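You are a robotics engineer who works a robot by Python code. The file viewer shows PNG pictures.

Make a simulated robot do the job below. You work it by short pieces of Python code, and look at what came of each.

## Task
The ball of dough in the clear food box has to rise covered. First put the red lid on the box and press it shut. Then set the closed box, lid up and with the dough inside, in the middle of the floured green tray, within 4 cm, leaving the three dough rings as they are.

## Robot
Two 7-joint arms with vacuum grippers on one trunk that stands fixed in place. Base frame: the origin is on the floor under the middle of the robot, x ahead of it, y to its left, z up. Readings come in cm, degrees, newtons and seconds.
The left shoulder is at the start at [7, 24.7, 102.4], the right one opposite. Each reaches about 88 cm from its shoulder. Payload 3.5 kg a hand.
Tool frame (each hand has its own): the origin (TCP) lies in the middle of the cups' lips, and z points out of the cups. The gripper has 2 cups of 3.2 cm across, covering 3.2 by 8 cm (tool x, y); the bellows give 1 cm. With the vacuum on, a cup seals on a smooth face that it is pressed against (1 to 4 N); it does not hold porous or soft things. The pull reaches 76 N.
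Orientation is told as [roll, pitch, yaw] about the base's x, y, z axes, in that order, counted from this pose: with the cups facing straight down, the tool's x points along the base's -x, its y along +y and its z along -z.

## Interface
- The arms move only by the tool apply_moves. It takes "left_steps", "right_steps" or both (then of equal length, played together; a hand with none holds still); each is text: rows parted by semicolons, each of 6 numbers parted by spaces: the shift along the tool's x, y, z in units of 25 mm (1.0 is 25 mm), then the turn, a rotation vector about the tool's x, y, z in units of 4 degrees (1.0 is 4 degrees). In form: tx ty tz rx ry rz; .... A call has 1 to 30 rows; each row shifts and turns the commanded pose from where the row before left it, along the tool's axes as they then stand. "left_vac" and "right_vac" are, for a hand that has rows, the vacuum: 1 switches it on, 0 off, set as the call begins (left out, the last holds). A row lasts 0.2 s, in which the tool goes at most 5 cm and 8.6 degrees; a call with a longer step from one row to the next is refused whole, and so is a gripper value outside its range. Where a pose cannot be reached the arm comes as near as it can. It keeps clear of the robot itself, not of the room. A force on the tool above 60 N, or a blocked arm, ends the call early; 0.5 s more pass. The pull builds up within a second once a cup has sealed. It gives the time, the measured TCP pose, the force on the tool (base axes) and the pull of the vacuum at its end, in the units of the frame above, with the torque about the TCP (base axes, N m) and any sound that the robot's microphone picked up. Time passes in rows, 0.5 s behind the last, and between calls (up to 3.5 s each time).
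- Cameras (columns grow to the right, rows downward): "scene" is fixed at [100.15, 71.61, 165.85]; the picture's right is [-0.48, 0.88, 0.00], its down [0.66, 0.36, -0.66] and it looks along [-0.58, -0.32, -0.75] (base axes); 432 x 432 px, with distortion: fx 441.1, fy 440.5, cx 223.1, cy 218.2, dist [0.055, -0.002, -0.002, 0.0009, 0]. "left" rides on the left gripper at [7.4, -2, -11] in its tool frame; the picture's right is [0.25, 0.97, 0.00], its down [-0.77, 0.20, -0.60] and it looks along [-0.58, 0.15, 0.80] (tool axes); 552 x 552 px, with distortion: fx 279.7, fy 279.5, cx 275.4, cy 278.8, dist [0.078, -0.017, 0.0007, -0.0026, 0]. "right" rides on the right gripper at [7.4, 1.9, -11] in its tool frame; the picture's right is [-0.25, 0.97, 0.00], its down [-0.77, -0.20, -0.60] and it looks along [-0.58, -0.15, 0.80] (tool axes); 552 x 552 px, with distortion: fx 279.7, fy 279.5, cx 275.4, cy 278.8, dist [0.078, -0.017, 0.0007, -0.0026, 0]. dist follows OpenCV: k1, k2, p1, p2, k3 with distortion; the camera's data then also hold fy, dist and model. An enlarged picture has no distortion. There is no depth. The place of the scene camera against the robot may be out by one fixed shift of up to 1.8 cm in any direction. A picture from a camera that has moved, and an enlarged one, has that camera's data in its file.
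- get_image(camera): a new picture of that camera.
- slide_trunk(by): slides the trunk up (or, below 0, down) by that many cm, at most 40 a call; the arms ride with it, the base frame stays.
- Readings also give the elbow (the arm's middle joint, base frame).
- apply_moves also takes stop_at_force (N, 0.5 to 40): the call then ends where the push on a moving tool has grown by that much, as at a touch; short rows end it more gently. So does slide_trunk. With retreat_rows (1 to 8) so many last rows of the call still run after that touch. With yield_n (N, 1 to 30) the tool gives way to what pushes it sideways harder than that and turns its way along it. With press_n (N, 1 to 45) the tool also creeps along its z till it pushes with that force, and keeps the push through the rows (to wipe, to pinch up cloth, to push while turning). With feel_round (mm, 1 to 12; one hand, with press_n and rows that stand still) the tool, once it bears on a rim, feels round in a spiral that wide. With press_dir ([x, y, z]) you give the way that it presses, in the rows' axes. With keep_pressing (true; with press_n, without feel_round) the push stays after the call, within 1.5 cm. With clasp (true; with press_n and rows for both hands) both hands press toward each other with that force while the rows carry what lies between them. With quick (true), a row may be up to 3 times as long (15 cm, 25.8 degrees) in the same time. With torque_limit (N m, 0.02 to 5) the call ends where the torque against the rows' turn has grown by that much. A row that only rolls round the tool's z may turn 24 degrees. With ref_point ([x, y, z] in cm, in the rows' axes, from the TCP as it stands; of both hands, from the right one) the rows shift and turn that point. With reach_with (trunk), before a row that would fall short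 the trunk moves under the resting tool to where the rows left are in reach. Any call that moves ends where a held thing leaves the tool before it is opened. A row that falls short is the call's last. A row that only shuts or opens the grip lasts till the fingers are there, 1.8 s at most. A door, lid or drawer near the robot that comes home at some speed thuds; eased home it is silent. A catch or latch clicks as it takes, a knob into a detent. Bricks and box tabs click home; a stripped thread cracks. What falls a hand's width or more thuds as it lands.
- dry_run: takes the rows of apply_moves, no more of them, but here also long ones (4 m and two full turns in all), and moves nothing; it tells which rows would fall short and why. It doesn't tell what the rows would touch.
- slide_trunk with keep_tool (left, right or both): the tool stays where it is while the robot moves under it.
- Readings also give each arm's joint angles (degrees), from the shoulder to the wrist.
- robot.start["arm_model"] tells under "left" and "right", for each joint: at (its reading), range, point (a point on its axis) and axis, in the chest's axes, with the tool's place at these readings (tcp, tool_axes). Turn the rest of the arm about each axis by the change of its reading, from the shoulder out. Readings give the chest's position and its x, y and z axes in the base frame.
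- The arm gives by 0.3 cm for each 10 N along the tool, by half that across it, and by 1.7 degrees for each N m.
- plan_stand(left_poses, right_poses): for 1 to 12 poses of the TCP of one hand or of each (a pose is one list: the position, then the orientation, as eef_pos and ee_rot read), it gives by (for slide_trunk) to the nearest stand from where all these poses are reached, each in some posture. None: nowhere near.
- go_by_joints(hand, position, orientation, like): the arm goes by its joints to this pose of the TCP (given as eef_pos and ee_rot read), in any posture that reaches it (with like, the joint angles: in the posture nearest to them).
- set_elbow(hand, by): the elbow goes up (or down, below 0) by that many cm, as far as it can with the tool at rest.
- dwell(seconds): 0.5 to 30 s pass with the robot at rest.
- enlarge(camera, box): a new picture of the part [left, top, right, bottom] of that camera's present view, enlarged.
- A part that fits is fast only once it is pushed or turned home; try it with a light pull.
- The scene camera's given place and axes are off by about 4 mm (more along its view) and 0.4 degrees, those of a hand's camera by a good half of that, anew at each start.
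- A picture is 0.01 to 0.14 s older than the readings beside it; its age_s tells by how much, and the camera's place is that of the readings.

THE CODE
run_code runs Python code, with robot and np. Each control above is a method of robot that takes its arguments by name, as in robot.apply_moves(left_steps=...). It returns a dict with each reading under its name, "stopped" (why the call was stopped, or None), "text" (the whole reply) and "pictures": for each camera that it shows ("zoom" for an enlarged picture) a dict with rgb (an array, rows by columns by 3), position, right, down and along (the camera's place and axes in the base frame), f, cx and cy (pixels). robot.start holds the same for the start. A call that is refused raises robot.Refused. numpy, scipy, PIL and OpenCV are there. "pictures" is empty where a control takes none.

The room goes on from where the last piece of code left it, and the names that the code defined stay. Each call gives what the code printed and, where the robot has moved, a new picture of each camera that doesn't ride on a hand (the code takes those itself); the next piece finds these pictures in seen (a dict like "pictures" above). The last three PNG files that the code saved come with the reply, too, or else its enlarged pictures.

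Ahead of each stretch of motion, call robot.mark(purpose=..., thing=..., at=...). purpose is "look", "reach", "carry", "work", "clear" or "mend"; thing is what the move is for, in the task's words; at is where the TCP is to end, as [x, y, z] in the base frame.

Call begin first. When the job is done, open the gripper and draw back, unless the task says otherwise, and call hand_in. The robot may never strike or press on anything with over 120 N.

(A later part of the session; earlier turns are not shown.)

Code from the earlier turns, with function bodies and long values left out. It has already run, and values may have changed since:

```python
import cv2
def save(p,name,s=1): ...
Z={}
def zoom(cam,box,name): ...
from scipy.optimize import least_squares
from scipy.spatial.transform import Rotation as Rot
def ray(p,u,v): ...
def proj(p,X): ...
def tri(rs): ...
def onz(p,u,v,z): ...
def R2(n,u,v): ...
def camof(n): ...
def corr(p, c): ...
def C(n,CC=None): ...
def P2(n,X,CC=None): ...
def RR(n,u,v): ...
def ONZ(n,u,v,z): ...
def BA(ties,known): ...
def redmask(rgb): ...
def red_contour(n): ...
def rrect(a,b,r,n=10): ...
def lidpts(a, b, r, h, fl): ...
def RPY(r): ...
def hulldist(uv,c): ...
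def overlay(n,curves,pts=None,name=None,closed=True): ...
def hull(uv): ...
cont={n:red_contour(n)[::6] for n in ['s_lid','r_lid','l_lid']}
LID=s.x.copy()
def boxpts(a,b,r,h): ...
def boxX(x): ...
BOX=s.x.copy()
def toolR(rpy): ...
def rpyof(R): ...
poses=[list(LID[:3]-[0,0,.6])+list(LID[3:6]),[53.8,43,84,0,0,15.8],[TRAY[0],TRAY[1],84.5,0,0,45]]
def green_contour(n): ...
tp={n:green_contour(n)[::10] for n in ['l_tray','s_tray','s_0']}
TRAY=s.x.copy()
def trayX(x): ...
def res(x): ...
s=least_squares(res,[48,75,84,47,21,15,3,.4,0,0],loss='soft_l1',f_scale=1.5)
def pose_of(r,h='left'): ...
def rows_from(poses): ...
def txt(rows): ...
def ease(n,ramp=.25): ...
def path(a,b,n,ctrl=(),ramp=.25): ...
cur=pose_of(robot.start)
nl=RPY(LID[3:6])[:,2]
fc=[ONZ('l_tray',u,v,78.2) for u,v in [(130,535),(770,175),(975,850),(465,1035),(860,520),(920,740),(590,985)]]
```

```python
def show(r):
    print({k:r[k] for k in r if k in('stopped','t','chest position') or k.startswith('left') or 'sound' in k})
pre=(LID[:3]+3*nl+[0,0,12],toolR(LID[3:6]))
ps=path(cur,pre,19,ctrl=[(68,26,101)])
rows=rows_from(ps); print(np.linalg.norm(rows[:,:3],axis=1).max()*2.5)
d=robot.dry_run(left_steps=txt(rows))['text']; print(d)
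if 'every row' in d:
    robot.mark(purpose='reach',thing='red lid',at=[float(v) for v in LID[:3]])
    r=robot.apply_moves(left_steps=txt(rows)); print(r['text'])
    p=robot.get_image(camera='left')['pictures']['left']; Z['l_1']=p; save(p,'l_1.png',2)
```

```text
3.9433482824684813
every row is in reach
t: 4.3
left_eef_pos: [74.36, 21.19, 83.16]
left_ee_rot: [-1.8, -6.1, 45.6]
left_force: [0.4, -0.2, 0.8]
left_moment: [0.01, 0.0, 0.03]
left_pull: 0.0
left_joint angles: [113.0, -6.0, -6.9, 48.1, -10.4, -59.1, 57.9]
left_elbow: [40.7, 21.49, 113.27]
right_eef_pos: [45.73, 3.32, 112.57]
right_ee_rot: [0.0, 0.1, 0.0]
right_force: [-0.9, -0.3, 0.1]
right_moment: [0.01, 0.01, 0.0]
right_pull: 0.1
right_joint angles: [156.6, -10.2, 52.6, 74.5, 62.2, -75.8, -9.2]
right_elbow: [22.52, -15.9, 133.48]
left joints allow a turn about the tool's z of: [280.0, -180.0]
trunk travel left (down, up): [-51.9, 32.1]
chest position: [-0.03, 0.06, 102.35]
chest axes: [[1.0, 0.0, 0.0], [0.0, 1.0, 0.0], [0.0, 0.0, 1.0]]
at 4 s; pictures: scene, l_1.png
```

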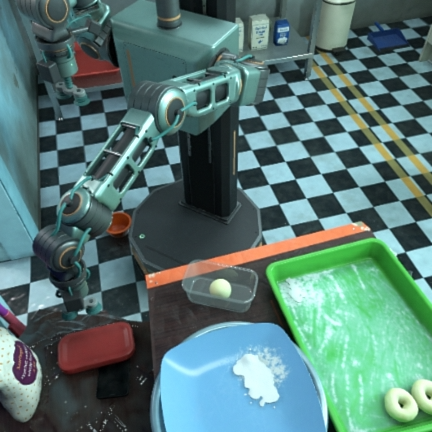

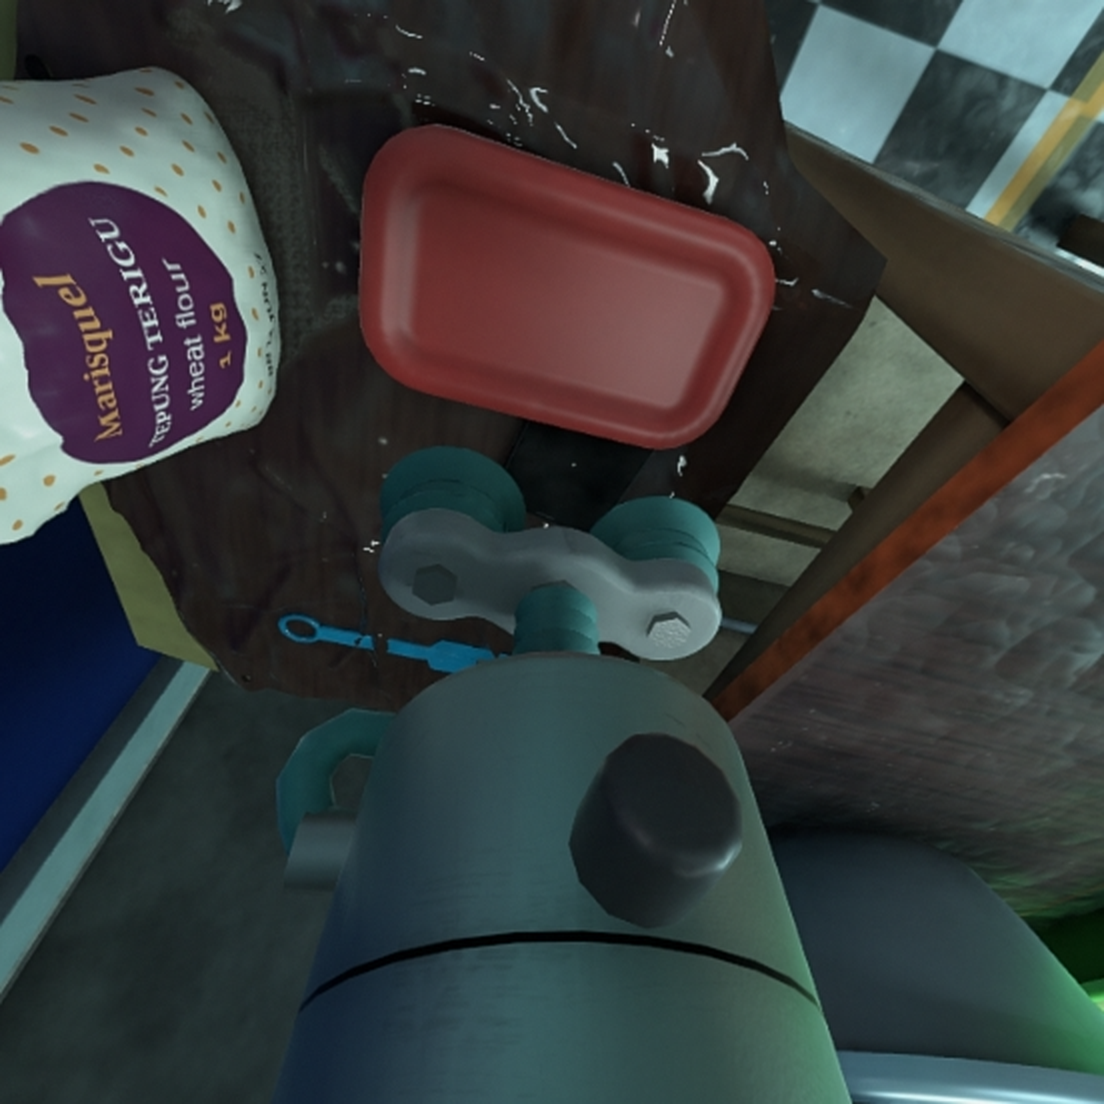

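```python
r1=r
zoom('left',[165,25,405,265],'l_lid1')
zoom('scene',[50,265,122,337],'s_lcup1')
cont['l_lid1']=red_contour('l_lid1')[::6]
def lidpts2(a,b,r,h,fl,fh):
    L=[np.c_[rrect(a,b,r,6),np.full(24,-h)],np.c_[rrect(a,b,r,6),np.full(24,0.)],np.c_[rrect(a-fl,b-fl,r-fl,6),np.full(24,fh)]]
    return np.vstack(L)
def lidX(x): return lidpts2(*x[6:12])@RPY(x[3:6]).T+x[:3]
def res(x):
    X=lidX(x)
    return np.concatenate([hulldist(P2(n,X),c) for n,c in cont.items()]+[[(x[10]-.6)*10,(x[11]-.3)*10]])
s=least_squares(res,np.r_[LID[:10],.6,.3],loss='soft_l1',f_scale=1.5)
print(s.x,np.std(s.fun)); LID2=s.x.copy()
overlay('l_lid1',[hull(P2('l_lid1',lidX(LID2))),hull(P2('l_lid1',lidX(np.r_[LID[:10],.6,.1])))],cont['l_lid1'])
pT,RT=pose_of(r1)
t=np.linspace(0,2*np.pi,40)
overlay('s_lcup1',[P2('s_lcup1',pT+np.c_[1.6*np.cos(t),sy*2.4+1.6*np.sin(t),0*t]@RT.T) for sy in(-1,1)])
```

```text
l_lid1 (552, 552, 3) {'position': array([69.45, 13.94, 93.34]), 'right': array([-0.865,  0.499, -0.057]), 'down': array([0.334, 0.657, 0.676]), 'along': array([ 0.375,  0.565, -0.735]), 'f': 651.9, 'cx': 253.5, 'cy': 574.5, 'age_s': 0.034}
s_lcup1 (432, 432, 3) {'position': array([100.15,  71.61, 165.85]), 'right': array([-0.479,  0.877,  0.   ]), 'down': array([ 0.656,  0.358, -0.664]), 'along': array([-0.583, -0.319, -0.748]), 'f': 2653.9, 'cx': 1035.5, 'cy': -280.7, 'age_s': 0.039}
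[74.511 21.3   68.332 -2.075 -6.281 45.757  4.861  8.452  2.845  1.598
  0.6    0.3  ] 1.9120358400438204
at 4 s; pictures: s_lcup1.png, l_lid1_o.png, s_lcup1_o.png
```

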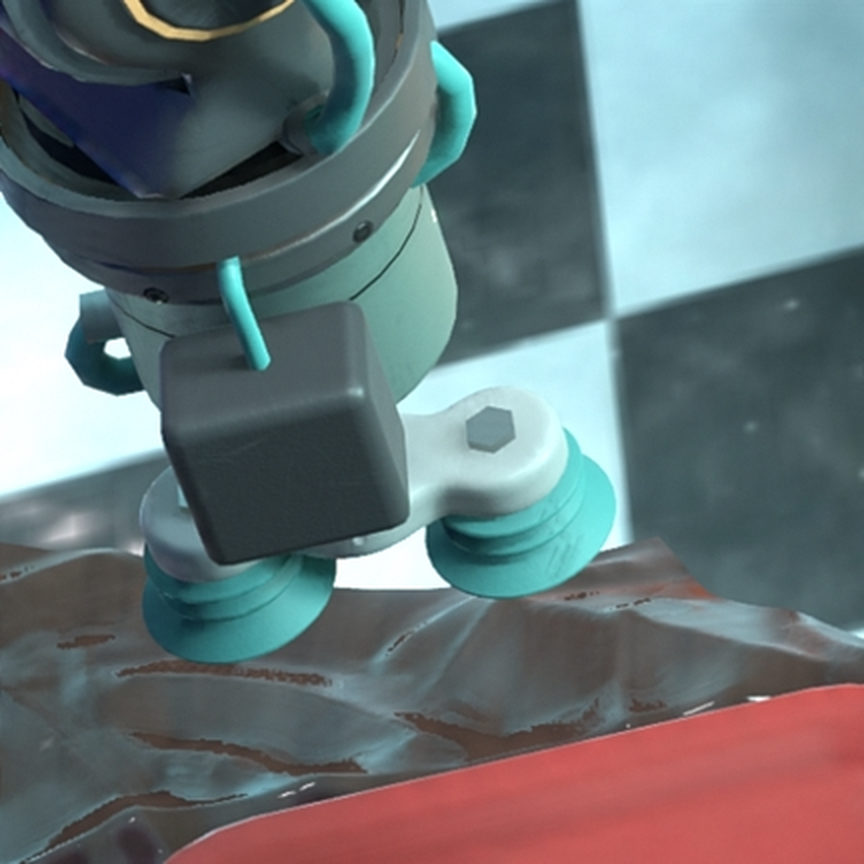

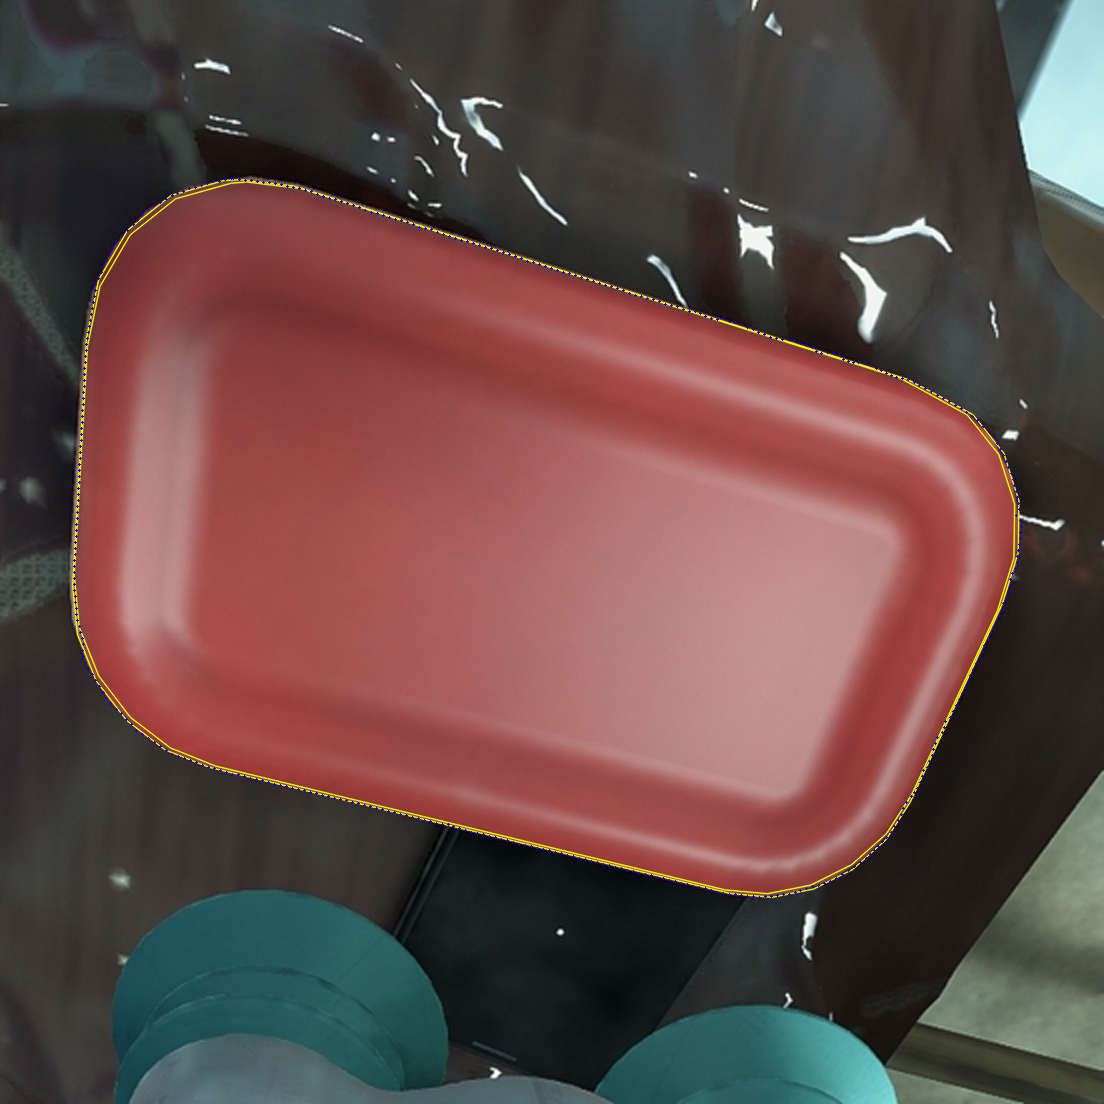

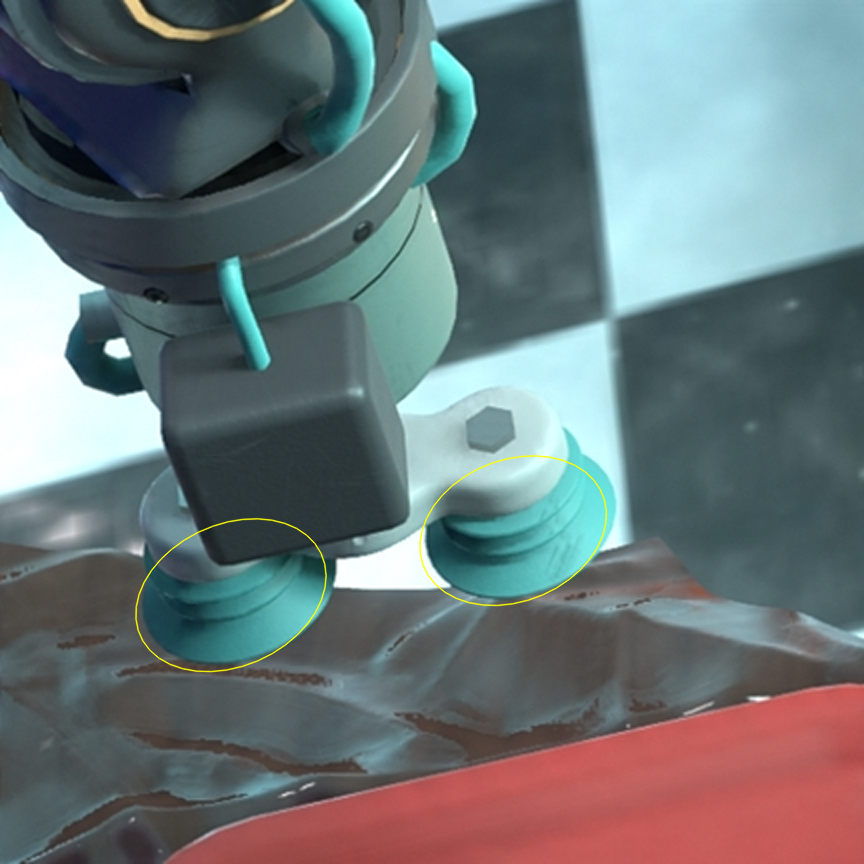

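```python
RL=RPY(LID2[3:6]); nl=RL[:,2]
cmd=pre
tgt=(LID2[:3]+2*nl,toolR(LID2[3:6]))
ps=path(cmd,tgt,7)
rows=rows_from(ps)
d=robot.dry_run(left_steps=txt(rows))['text']; print(d)
if 'every row' in d:
    r=robot.apply_moves(left_steps=txt(rows)); print(r['text']); cmd=tgt; print(tgt[0],rpyof(tgt[1]))
    p=robot.get_image(camera='left')['pictures']['left']; Z['l_2']=p
    c2=red_contour('l_2'); c2=c2[hulldist(c2,c2)>-2][::6]
    overlay('l_2',[hull(P2('l_2',lidX(LID2)))],c2)
```

```text
every row is in reach
t: 6.1
left_eef_pos: [74.48, 21.12, 70.27]
left_ee_rot: [-1.9, -6.1, 45.6]
left_force: [-0.2, 0.8, 0.0]
left_moment: [0.01, 0.02, -0.04]
left_pull: 0.0
left_joint angles: [97.9, -5.8, -7.2, 39.9, -7.2, -52.5, 56.6]
left_elbow: [42.69, 20.98, 103.92]
right_eef_pos: [45.75, 3.33, 112.57]
right_ee_rot: [0.0, 0.1, 0.0]
right_force: [0.4, -0.6, 0.4]
right_moment: [-0.05, -0.04, -0.02]
right_pull: 0.0
right_joint angles: [156.6, -10.1, 52.7, 74.5, 62.2, -75.8, -9.2]
right_elbow: [22.52, -15.9, 133.48]
left joints allow a turn about the tool's z of: [270.0, -160.0]
trunk travel left (down, up): [-51.9, 32.1]
chest position: [-0.02, 0.08, 102.35]
chest axes: [[1.0, 0.0, -0.0002], [0.0, 1.0, -0.0002], [0.0002, 0.0002, 1.0]]
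[74.307 21.194 70.319] [-2.075 -6.281 45.757]
at 6 s; pictures: scene, l_2_o.png
```

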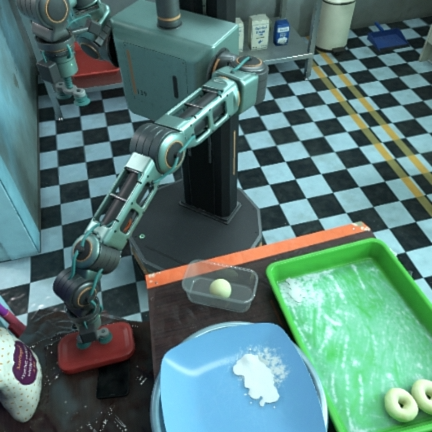

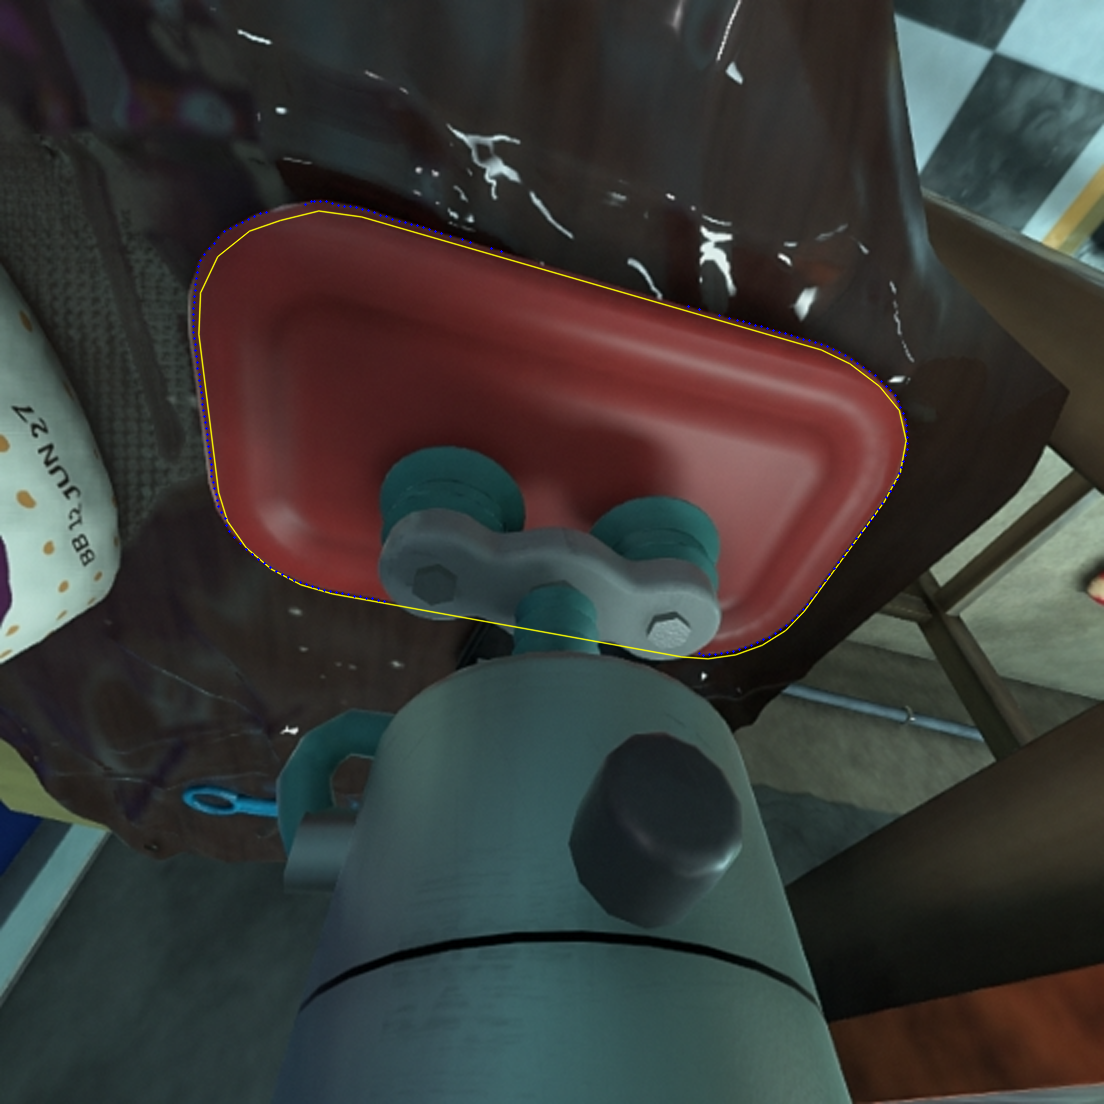

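```python
r2=r
zoom('left',[180,170,370,360],'l_cups')
zoom('scene',[50,295,145,390],'s_lid2')
pT,RT=pose_of(r2)
def cups(pT,RT): return [pT+np.c_[1.6*np.cos(t),sy*2.4+1.6*np.sin(t),0*t]@RT.T for sy in(-1,1)]
overlay('l_cups',[P2('l_cups',c) for c in cups(pT,RT)])
overlay('s_lid2',[P2('s_lid2',c) for c in cups(pT,RT)]+[hull(P2('s_lid2',lidX(LID2)))])
def res(x): return hulldist(P2('l_2',lidX(np.r_[x,LID2[6:]])),c2)
s=least_squares(res,LID2[:6],loss='soft_l1',f_scale=1.5); print(s.x,np.std(s.fun),RT.T@(s.x[:3]-pT),RT.T@(LID2[:3]-pT))
```

```text
l_cups (552, 552, 3) {'position': array([69.54, 13.75, 80.48]), 'right': array([-0.864,  0.5  , -0.059]), 'down': array([0.334, 0.657, 0.676]), 'along': array([ 0.377,  0.564, -0.735]), 'f': 819.4, 'cx': 276.2, 'cy': 315.5, 'age_s': 0.039}
s_lid2 (432, 432, 3) {'position': array([100.15,  71.61, 165.85]), 'right': array([-0.479,  0.877,  0.   ]), 'down': array([ 0.656,  0.358, -0.664]), 'along': array([-0.583, -0.319, -0.748]), 'f': 2017.9, 'cx': 786.0, 'cy': -349.7, 'age_s': 0.044}
[74.44  21.168 68.388 -2.477 -5.84  45.508] 1.052504907353274 [0.194 0.124 1.868] [0.056 0.168 1.938]
at 6 s; pictures: s_lid2.png, l_cups_o.png, s_lid2_o.png
```

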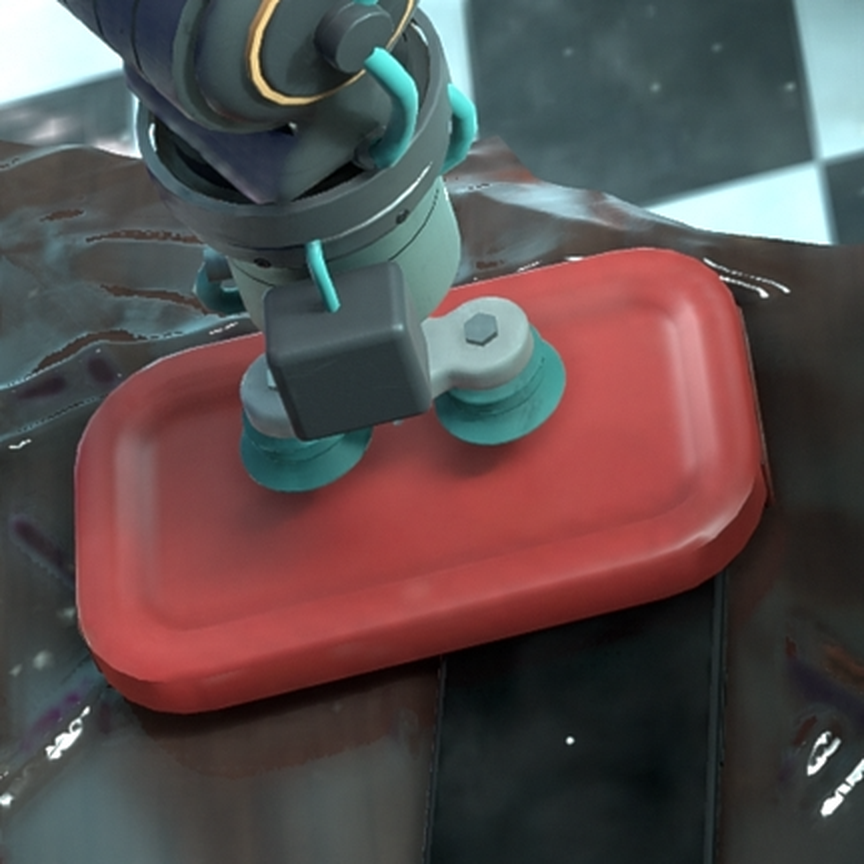

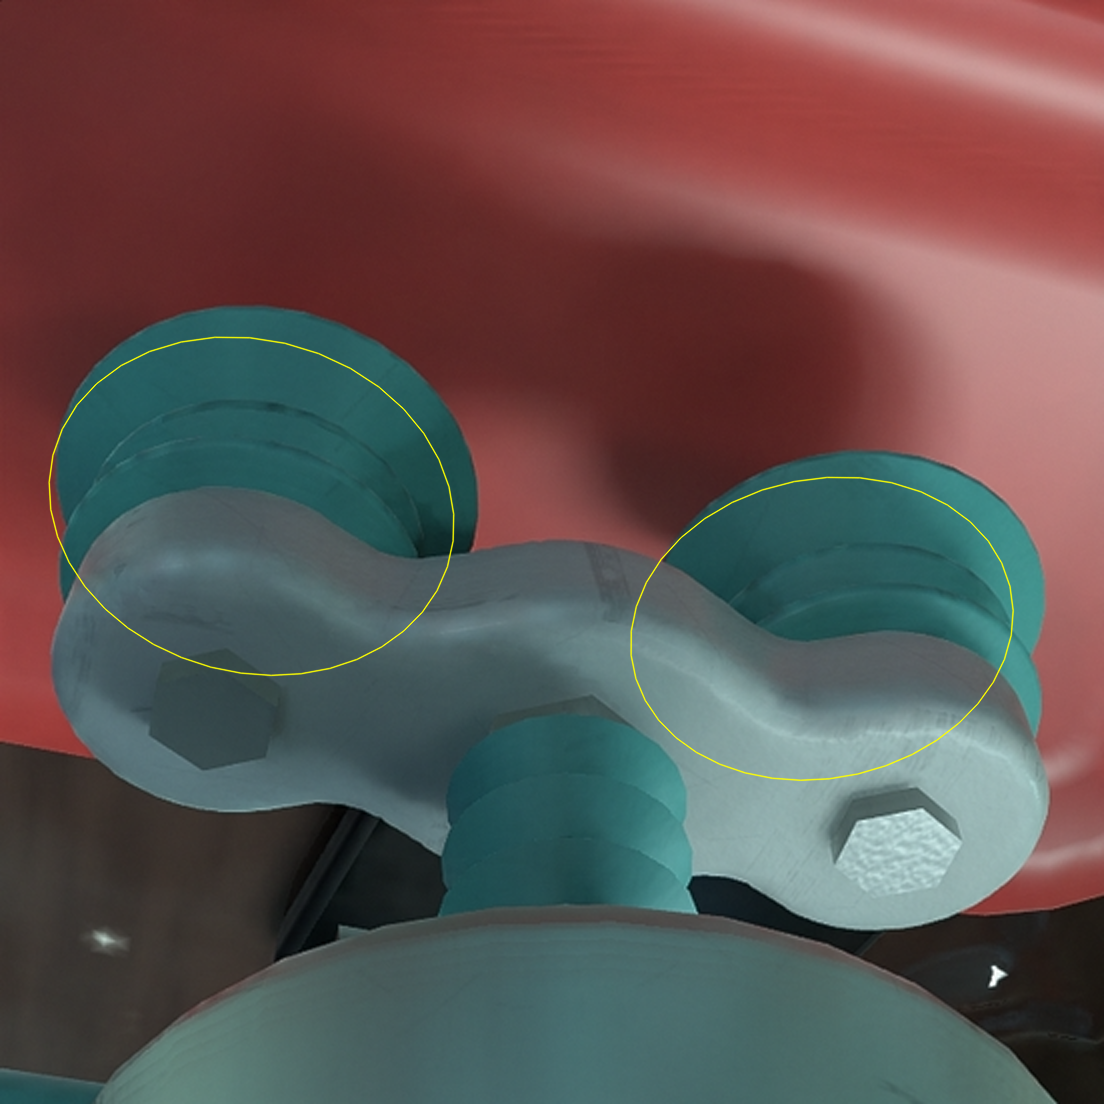

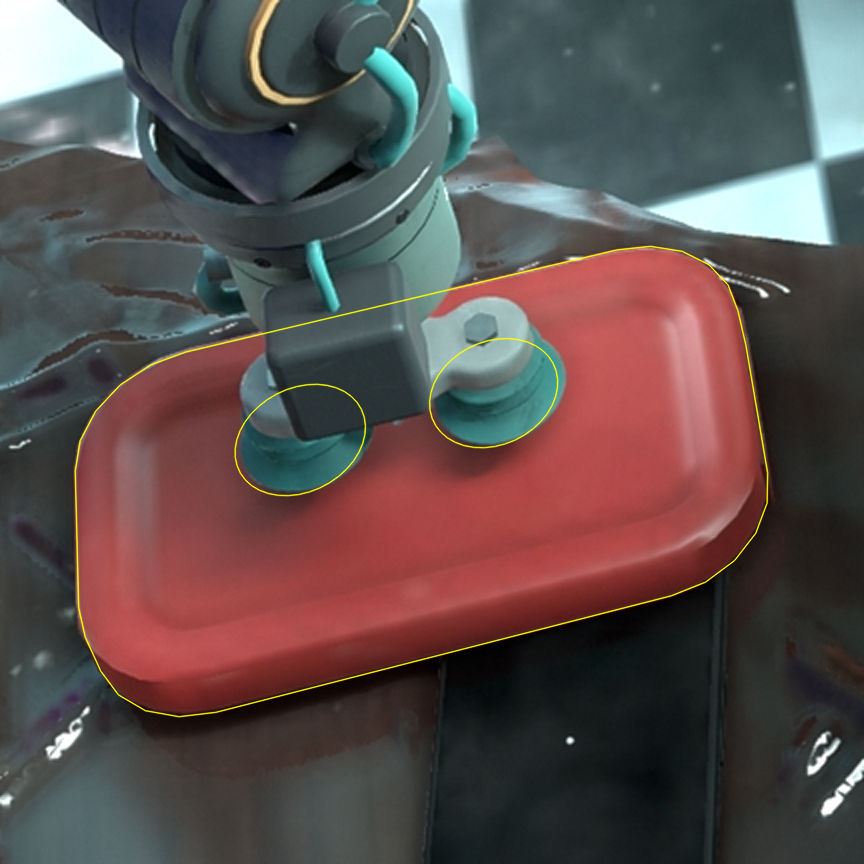

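```python
rows=[[0,0,.2,0,0,0]]*3+[[0,0,.1,0,0,0]]*8
r=robot.apply_moves(left_steps=txt(rows),left_vac=1,stop_at_force=5); print(r['text'])
p=robot.get_image(camera='left')['pictures']['left']; Z['l_3']=p; save(p,'l_3.png',2)
zoom('scene',[50,295,145,390],'s_lid3')
```

```text
t: 8.2
left_eef_pos: [74.55, 21.13, 68.2]
left_ee_rot: [-2.4, -6.3, 45.6]
left_force: [-0.2, 0.7, 2.2]
left_moment: [-0.02, -0.03, -0.02]
left_pull: 75.4
left_joint angles: [94.6, -5.3, -7.0, 36.6, -6.7, -52.0, 56.1]
left_elbow: [42.65, 21.79, 101.81]
right_eef_pos: [45.69, 3.3, 112.59]
right_ee_rot: [0.0, 0.1, 0.0]
right_force: [1.0, 0.0, 0.3]
right_moment: [0.04, 0.0, 0.01]
right_pull: 0.1
right_joint angles: [156.6, -10.2, 52.6, 74.5, 62.2, -75.8, -9.2]
right_elbow: [22.52, -15.9, 133.48]
left joints allow a turn about the tool's z of: [260.0, -160.0]
trunk travel left (down, up): [-52.0, 32.0]
chest position: [-0.07, 0.05, 102.34]
chest axes: [[1.0, 0.0, 0.0004], [0.0, 1.0, 0.0001], [-0.0004, -0.0001, 1.0]]
stopped in row 8 (left hand): the force on the tool changed by as much as was asked; the commanded pose now lies on the row's line, as far along as the tool got
s_lid3 (432, 432, 3) {'position': array([100.15,  71.61, 165.85]), 'right': array([-0.479,  0.877,  0.   ]), 'down': array([ 0.656,  0.358, -0.664]), 'along': array([-0.583, -0.319, -0.748]), 'f': 2017.9, 'cx': 786.0, 'cy': -349.7, 'age_s': 0.042}
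at 8 s; pictures: scene, l_3.png, s_lid3.png
```

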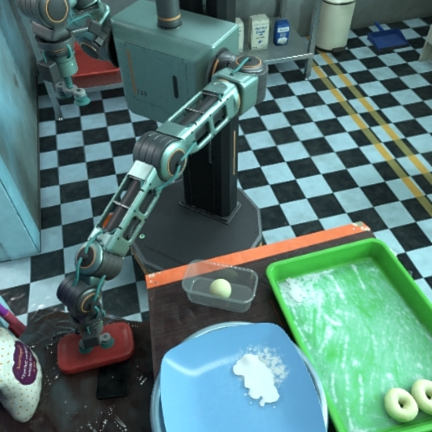

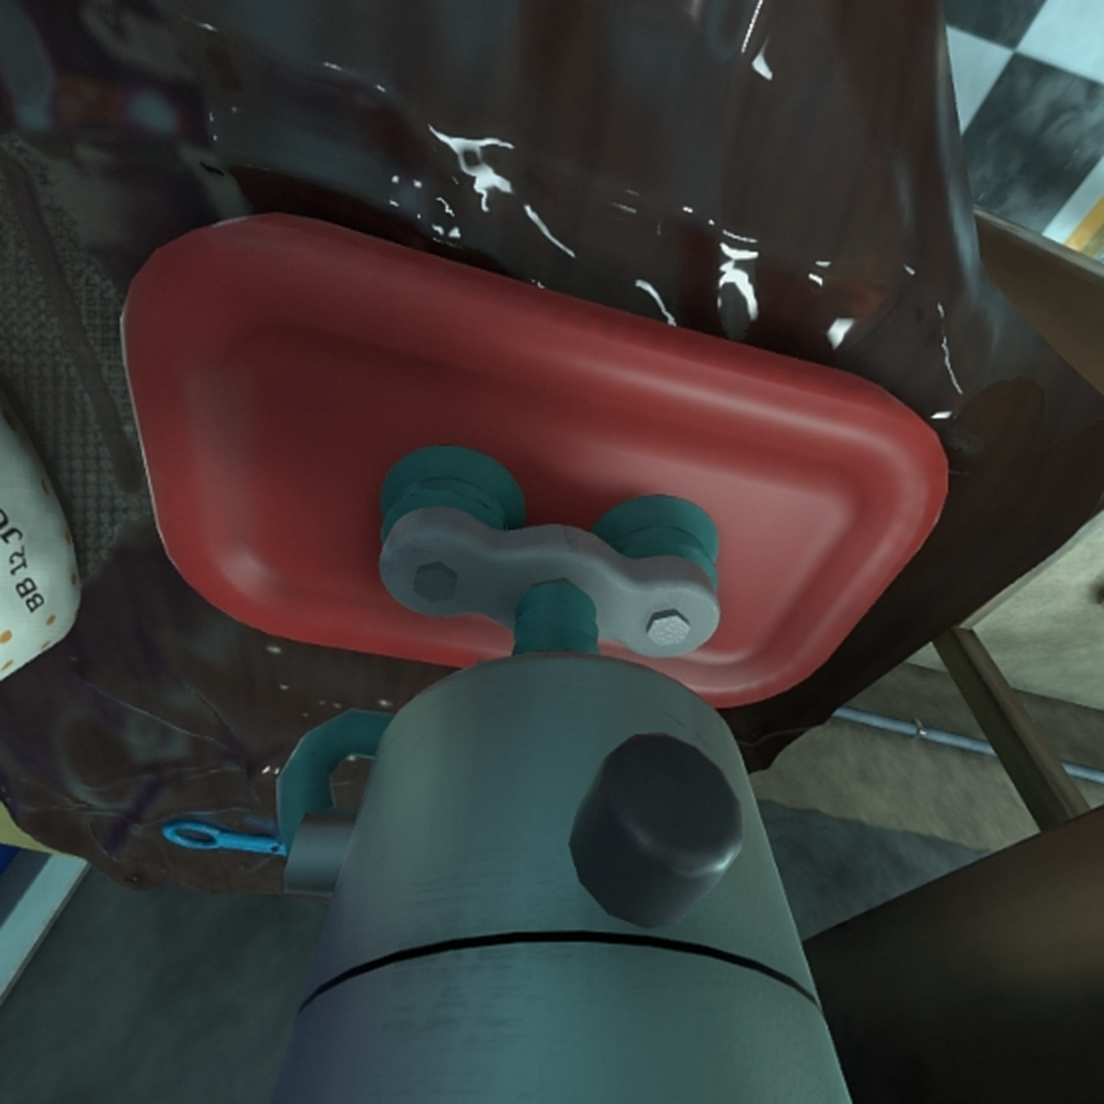

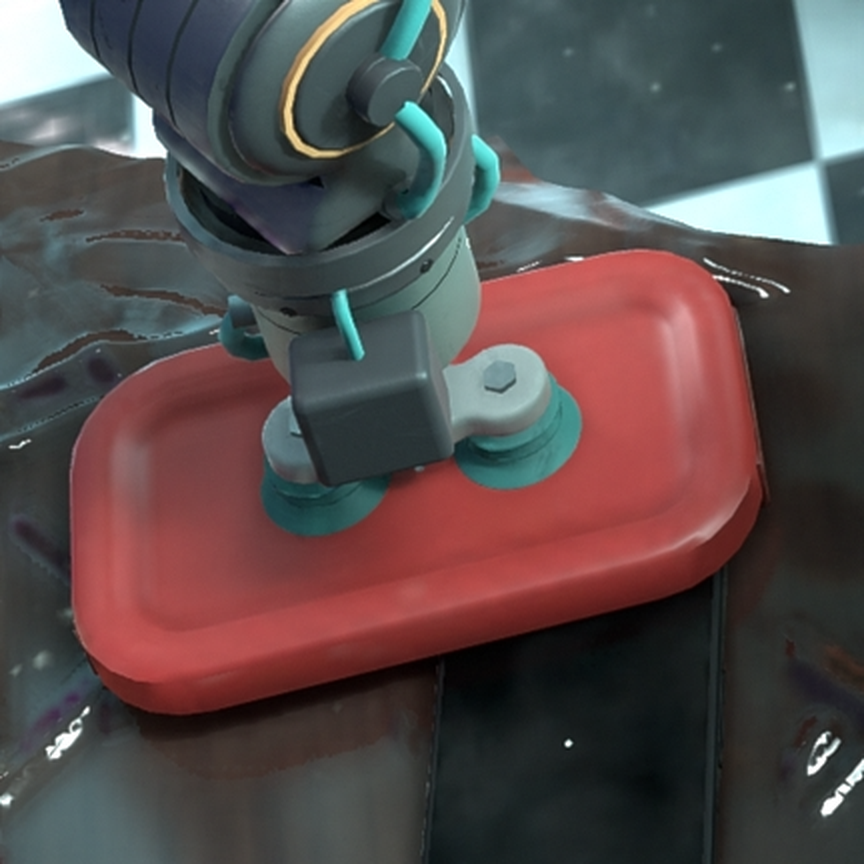

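```python
r3=r
a=pose_of(r3)
hov=(np.array([BOX[0],BOX[1],88.6]),toolR([0,0,BOX[3]]))
ps=path(a,hov,18,ctrl=[(74,20.8,92),(68,27,96),(54,42.8,95)])
print(np.array([p for p,_ in ps]))
rows=rows_from(ps); print(np.linalg.norm(rows[:,:3],axis=1).max()*2.5)
d=robot.dry_run(left_steps=txt(rows))['text']; print(d)
if 'every row' in d:
    robot.mark(purpose='carry',thing='red lid onto the clear food box',at=[float(BOX[0]),float(BOX[1]),84.2])
    r=robot.apply_moves(left_steps=txt(rows)); print(r['text']); r4=r
    p=robot.get_image(camera='left')['pictures']['left']; Z['l_4']=p; save(p,'l_4.png',2)
    zoom('scene',[170,225,270,325],'s_4')
    zoom('right',[472,100,552,180],'r_4')
```

```text
[[74.55  21.13  68.2  ]
 [74.54  21.125 68.603]
 [74.502 21.119 69.812]
 [74.409 21.141 71.826]
 [74.203 21.252 74.639]
 [73.77  21.578 78.227]
 [73.08  22.185 81.736]
 [72.043 23.181 85.063]
 [70.58  24.66  88.027]
 [68.692 26.633 90.404]
 [66.494 28.983 92.066]
 [64.129 31.551 93.042]
 [61.7   34.216 93.424]
 [59.271 36.904 93.272]
 [56.898 39.546 92.547]
 [55.178 41.471 91.423]
 [54.18  42.592 90.096]
 [53.854 42.958 89.   ]
 [53.822 42.994 88.6  ]]
3.6283281529253477
every row is in reach
t: 12.0
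left_eef_pos: [53.79, 42.99, 88.89]
left_ee_rot: [0.3, 0.2, 16.0]
left_force: [0.4, -1.0, -0.8]
left_moment: [-0.01, -0.01, -0.05]
left_pull: 74.9
left_joint angles: [138.5, 1.8, -34.8, 95.5, -29.5, -44.0, 9.1]
left_elbow: [32.26, 27.93, 127.36]
right_eef_pos: [45.73, 3.3, 112.58]
right_ee_rot: [0.0, 0.1, 0.0]
right_force: [-0.3, 0.8, -0.6]
right_moment: [-0.01, -0.01, -0.01]
right_pull: 0.1
right_joint angles: [156.6, -10.1, 52.8, 74.6, 62.2, -75.6, -9.1]
right_elbow: [22.4, -16.06, 133.56]
left joints allow a turn about the tool's z of: [200.0, -210.0]
trunk travel left (down, up): [-52.0, 32.0]
chest position: [-0.04, 0.05, 102.4]
chest axes: [[1.0, 0.0, 0.0], [0.0, 1.0, 0.0001], [0.0, -0.0001, 1.0]]
s_4 (432, 432, 3) {'position': array([100.15,  71.61, 165.85]), 'right': array([-0.479,  0.877,  0.   ]), 'down': array([ 0.656,  0.358, -0.664]), 'along': array([-0.583, -0.319, -0.748]), 'f': 1906.4, 'cx': 229.2, 'cy': -29.6, 'age_s': 0.028}
r_4 (552, 552, 3) {'position': array([ 38.32,   5.17, 123.65]), 'right': array([0.253, 0.968, 0.001]), 'down': array([ 0.771, -0.202,  0.604]), 'along': array([ 0.585, -0.152, -0.797]), 'f': 2005.3, 'cx': -1340.5, 'cy': 1224.6, 'age_s': 0.046}
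at 12 s; pictures: scene, l_4.png, s_4.png, r_4.png
```

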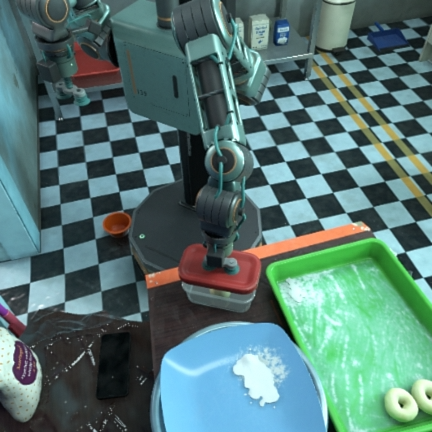

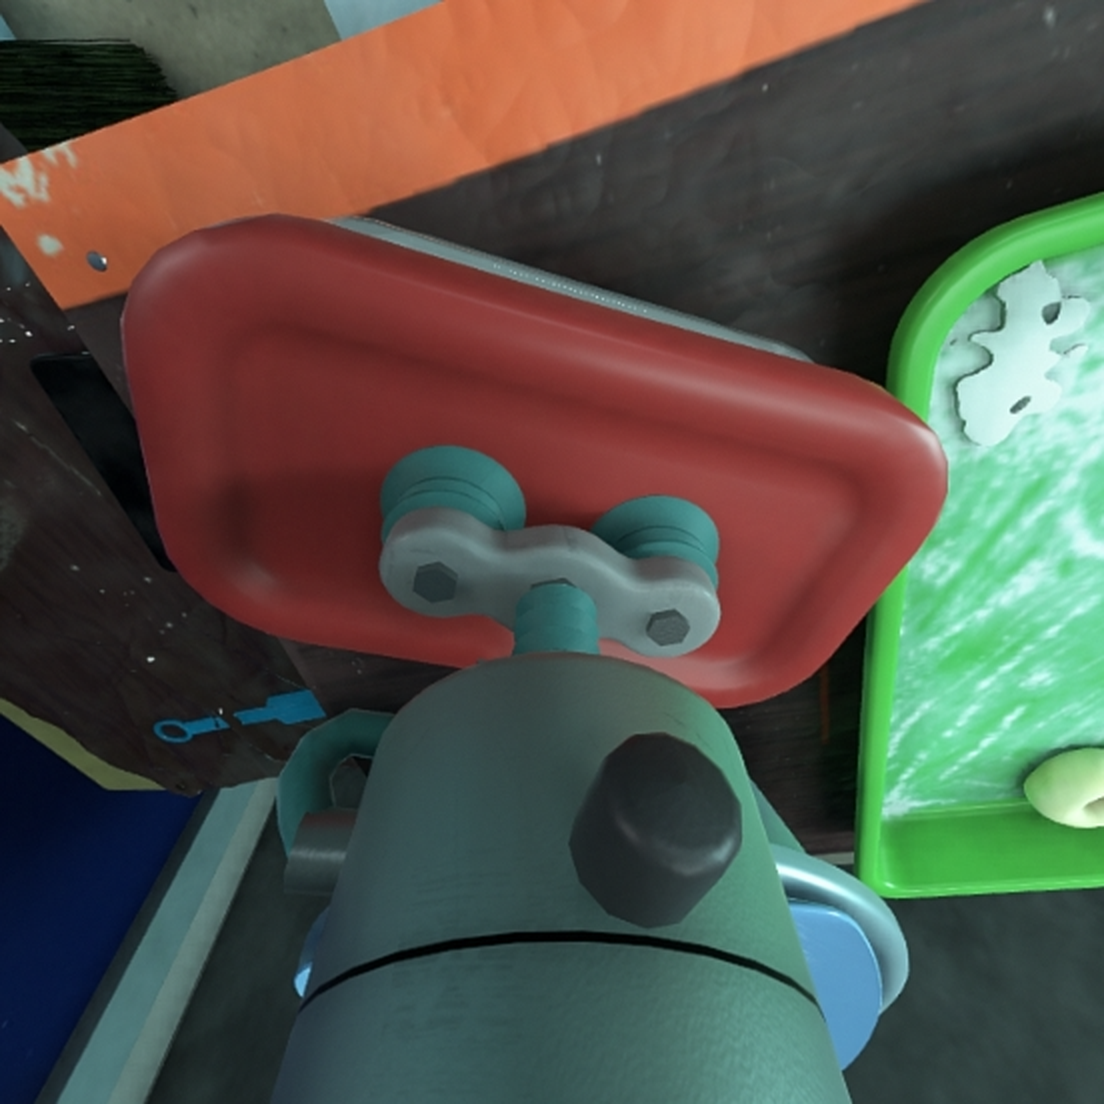

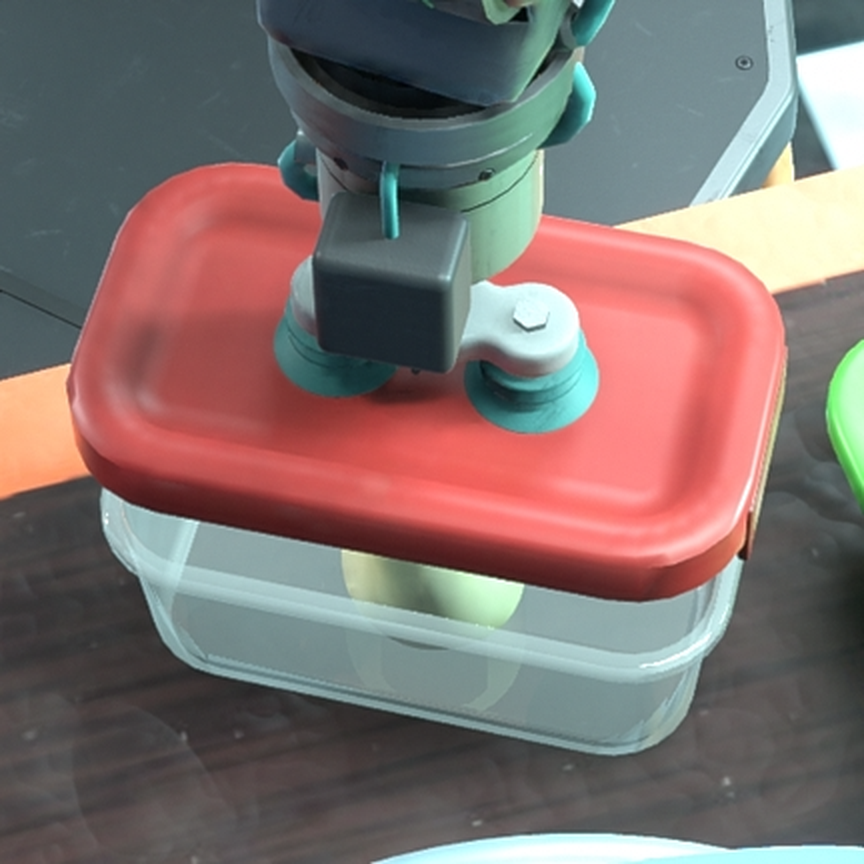

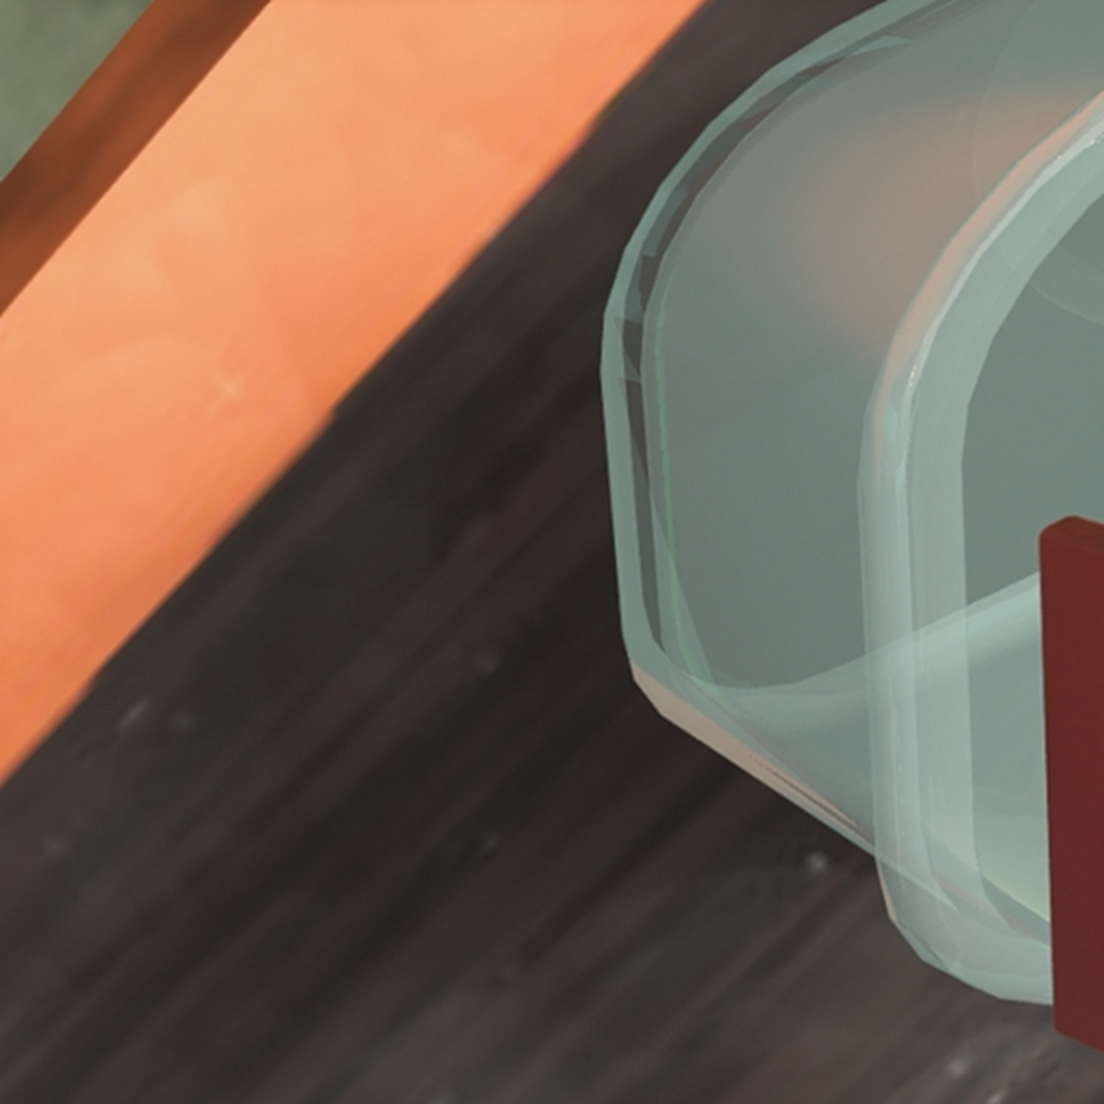

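```python
zoom('left',[145,50,425,330],'l_4z')
zoom('left',[0,60,100,160],'l_4n')
zoom('left',[452,120,552,220],'l_4f')
```

```text
l_4z (552, 552, 3) {'position': array([47.26, 38.87, 99.99]), 'right': array([-0.512,  0.859,  0.005]), 'down': array([0.687, 0.406, 0.602]), 'along': array([ 0.515,  0.312, -0.798]), 'f': 562.4, 'cx': 256.6, 'cy': 445.8, 'age_s': 0.023}
l_4n (552, 552, 3) {'position': array([47.26, 38.87, 99.99]), 'right': array([-0.512,  0.859,  0.005]), 'down': array([0.687, 0.406, 0.602]), 'along': array([ 0.515,  0.312, -0.798]), 'f': 1620.1, 'cx': 1500.7, 'cy': 1199.2, 'age_s': 0.023}
l_4f (552, 552, 3) {'position': array([47.26, 38.87, 99.99]), 'right': array([-0.512,  0.859,  0.005]), 'down': array([0.687, 0.406, 0.602]), 'along': array([ 0.515,  0.312, -0.798]), 'f': 1595.6, 'cx': -960.9, 'cy': 871.7, 'age_s': 0.023}
at 12 s; pictures: l_4z.png, l_4n.png, l_4f.png
```

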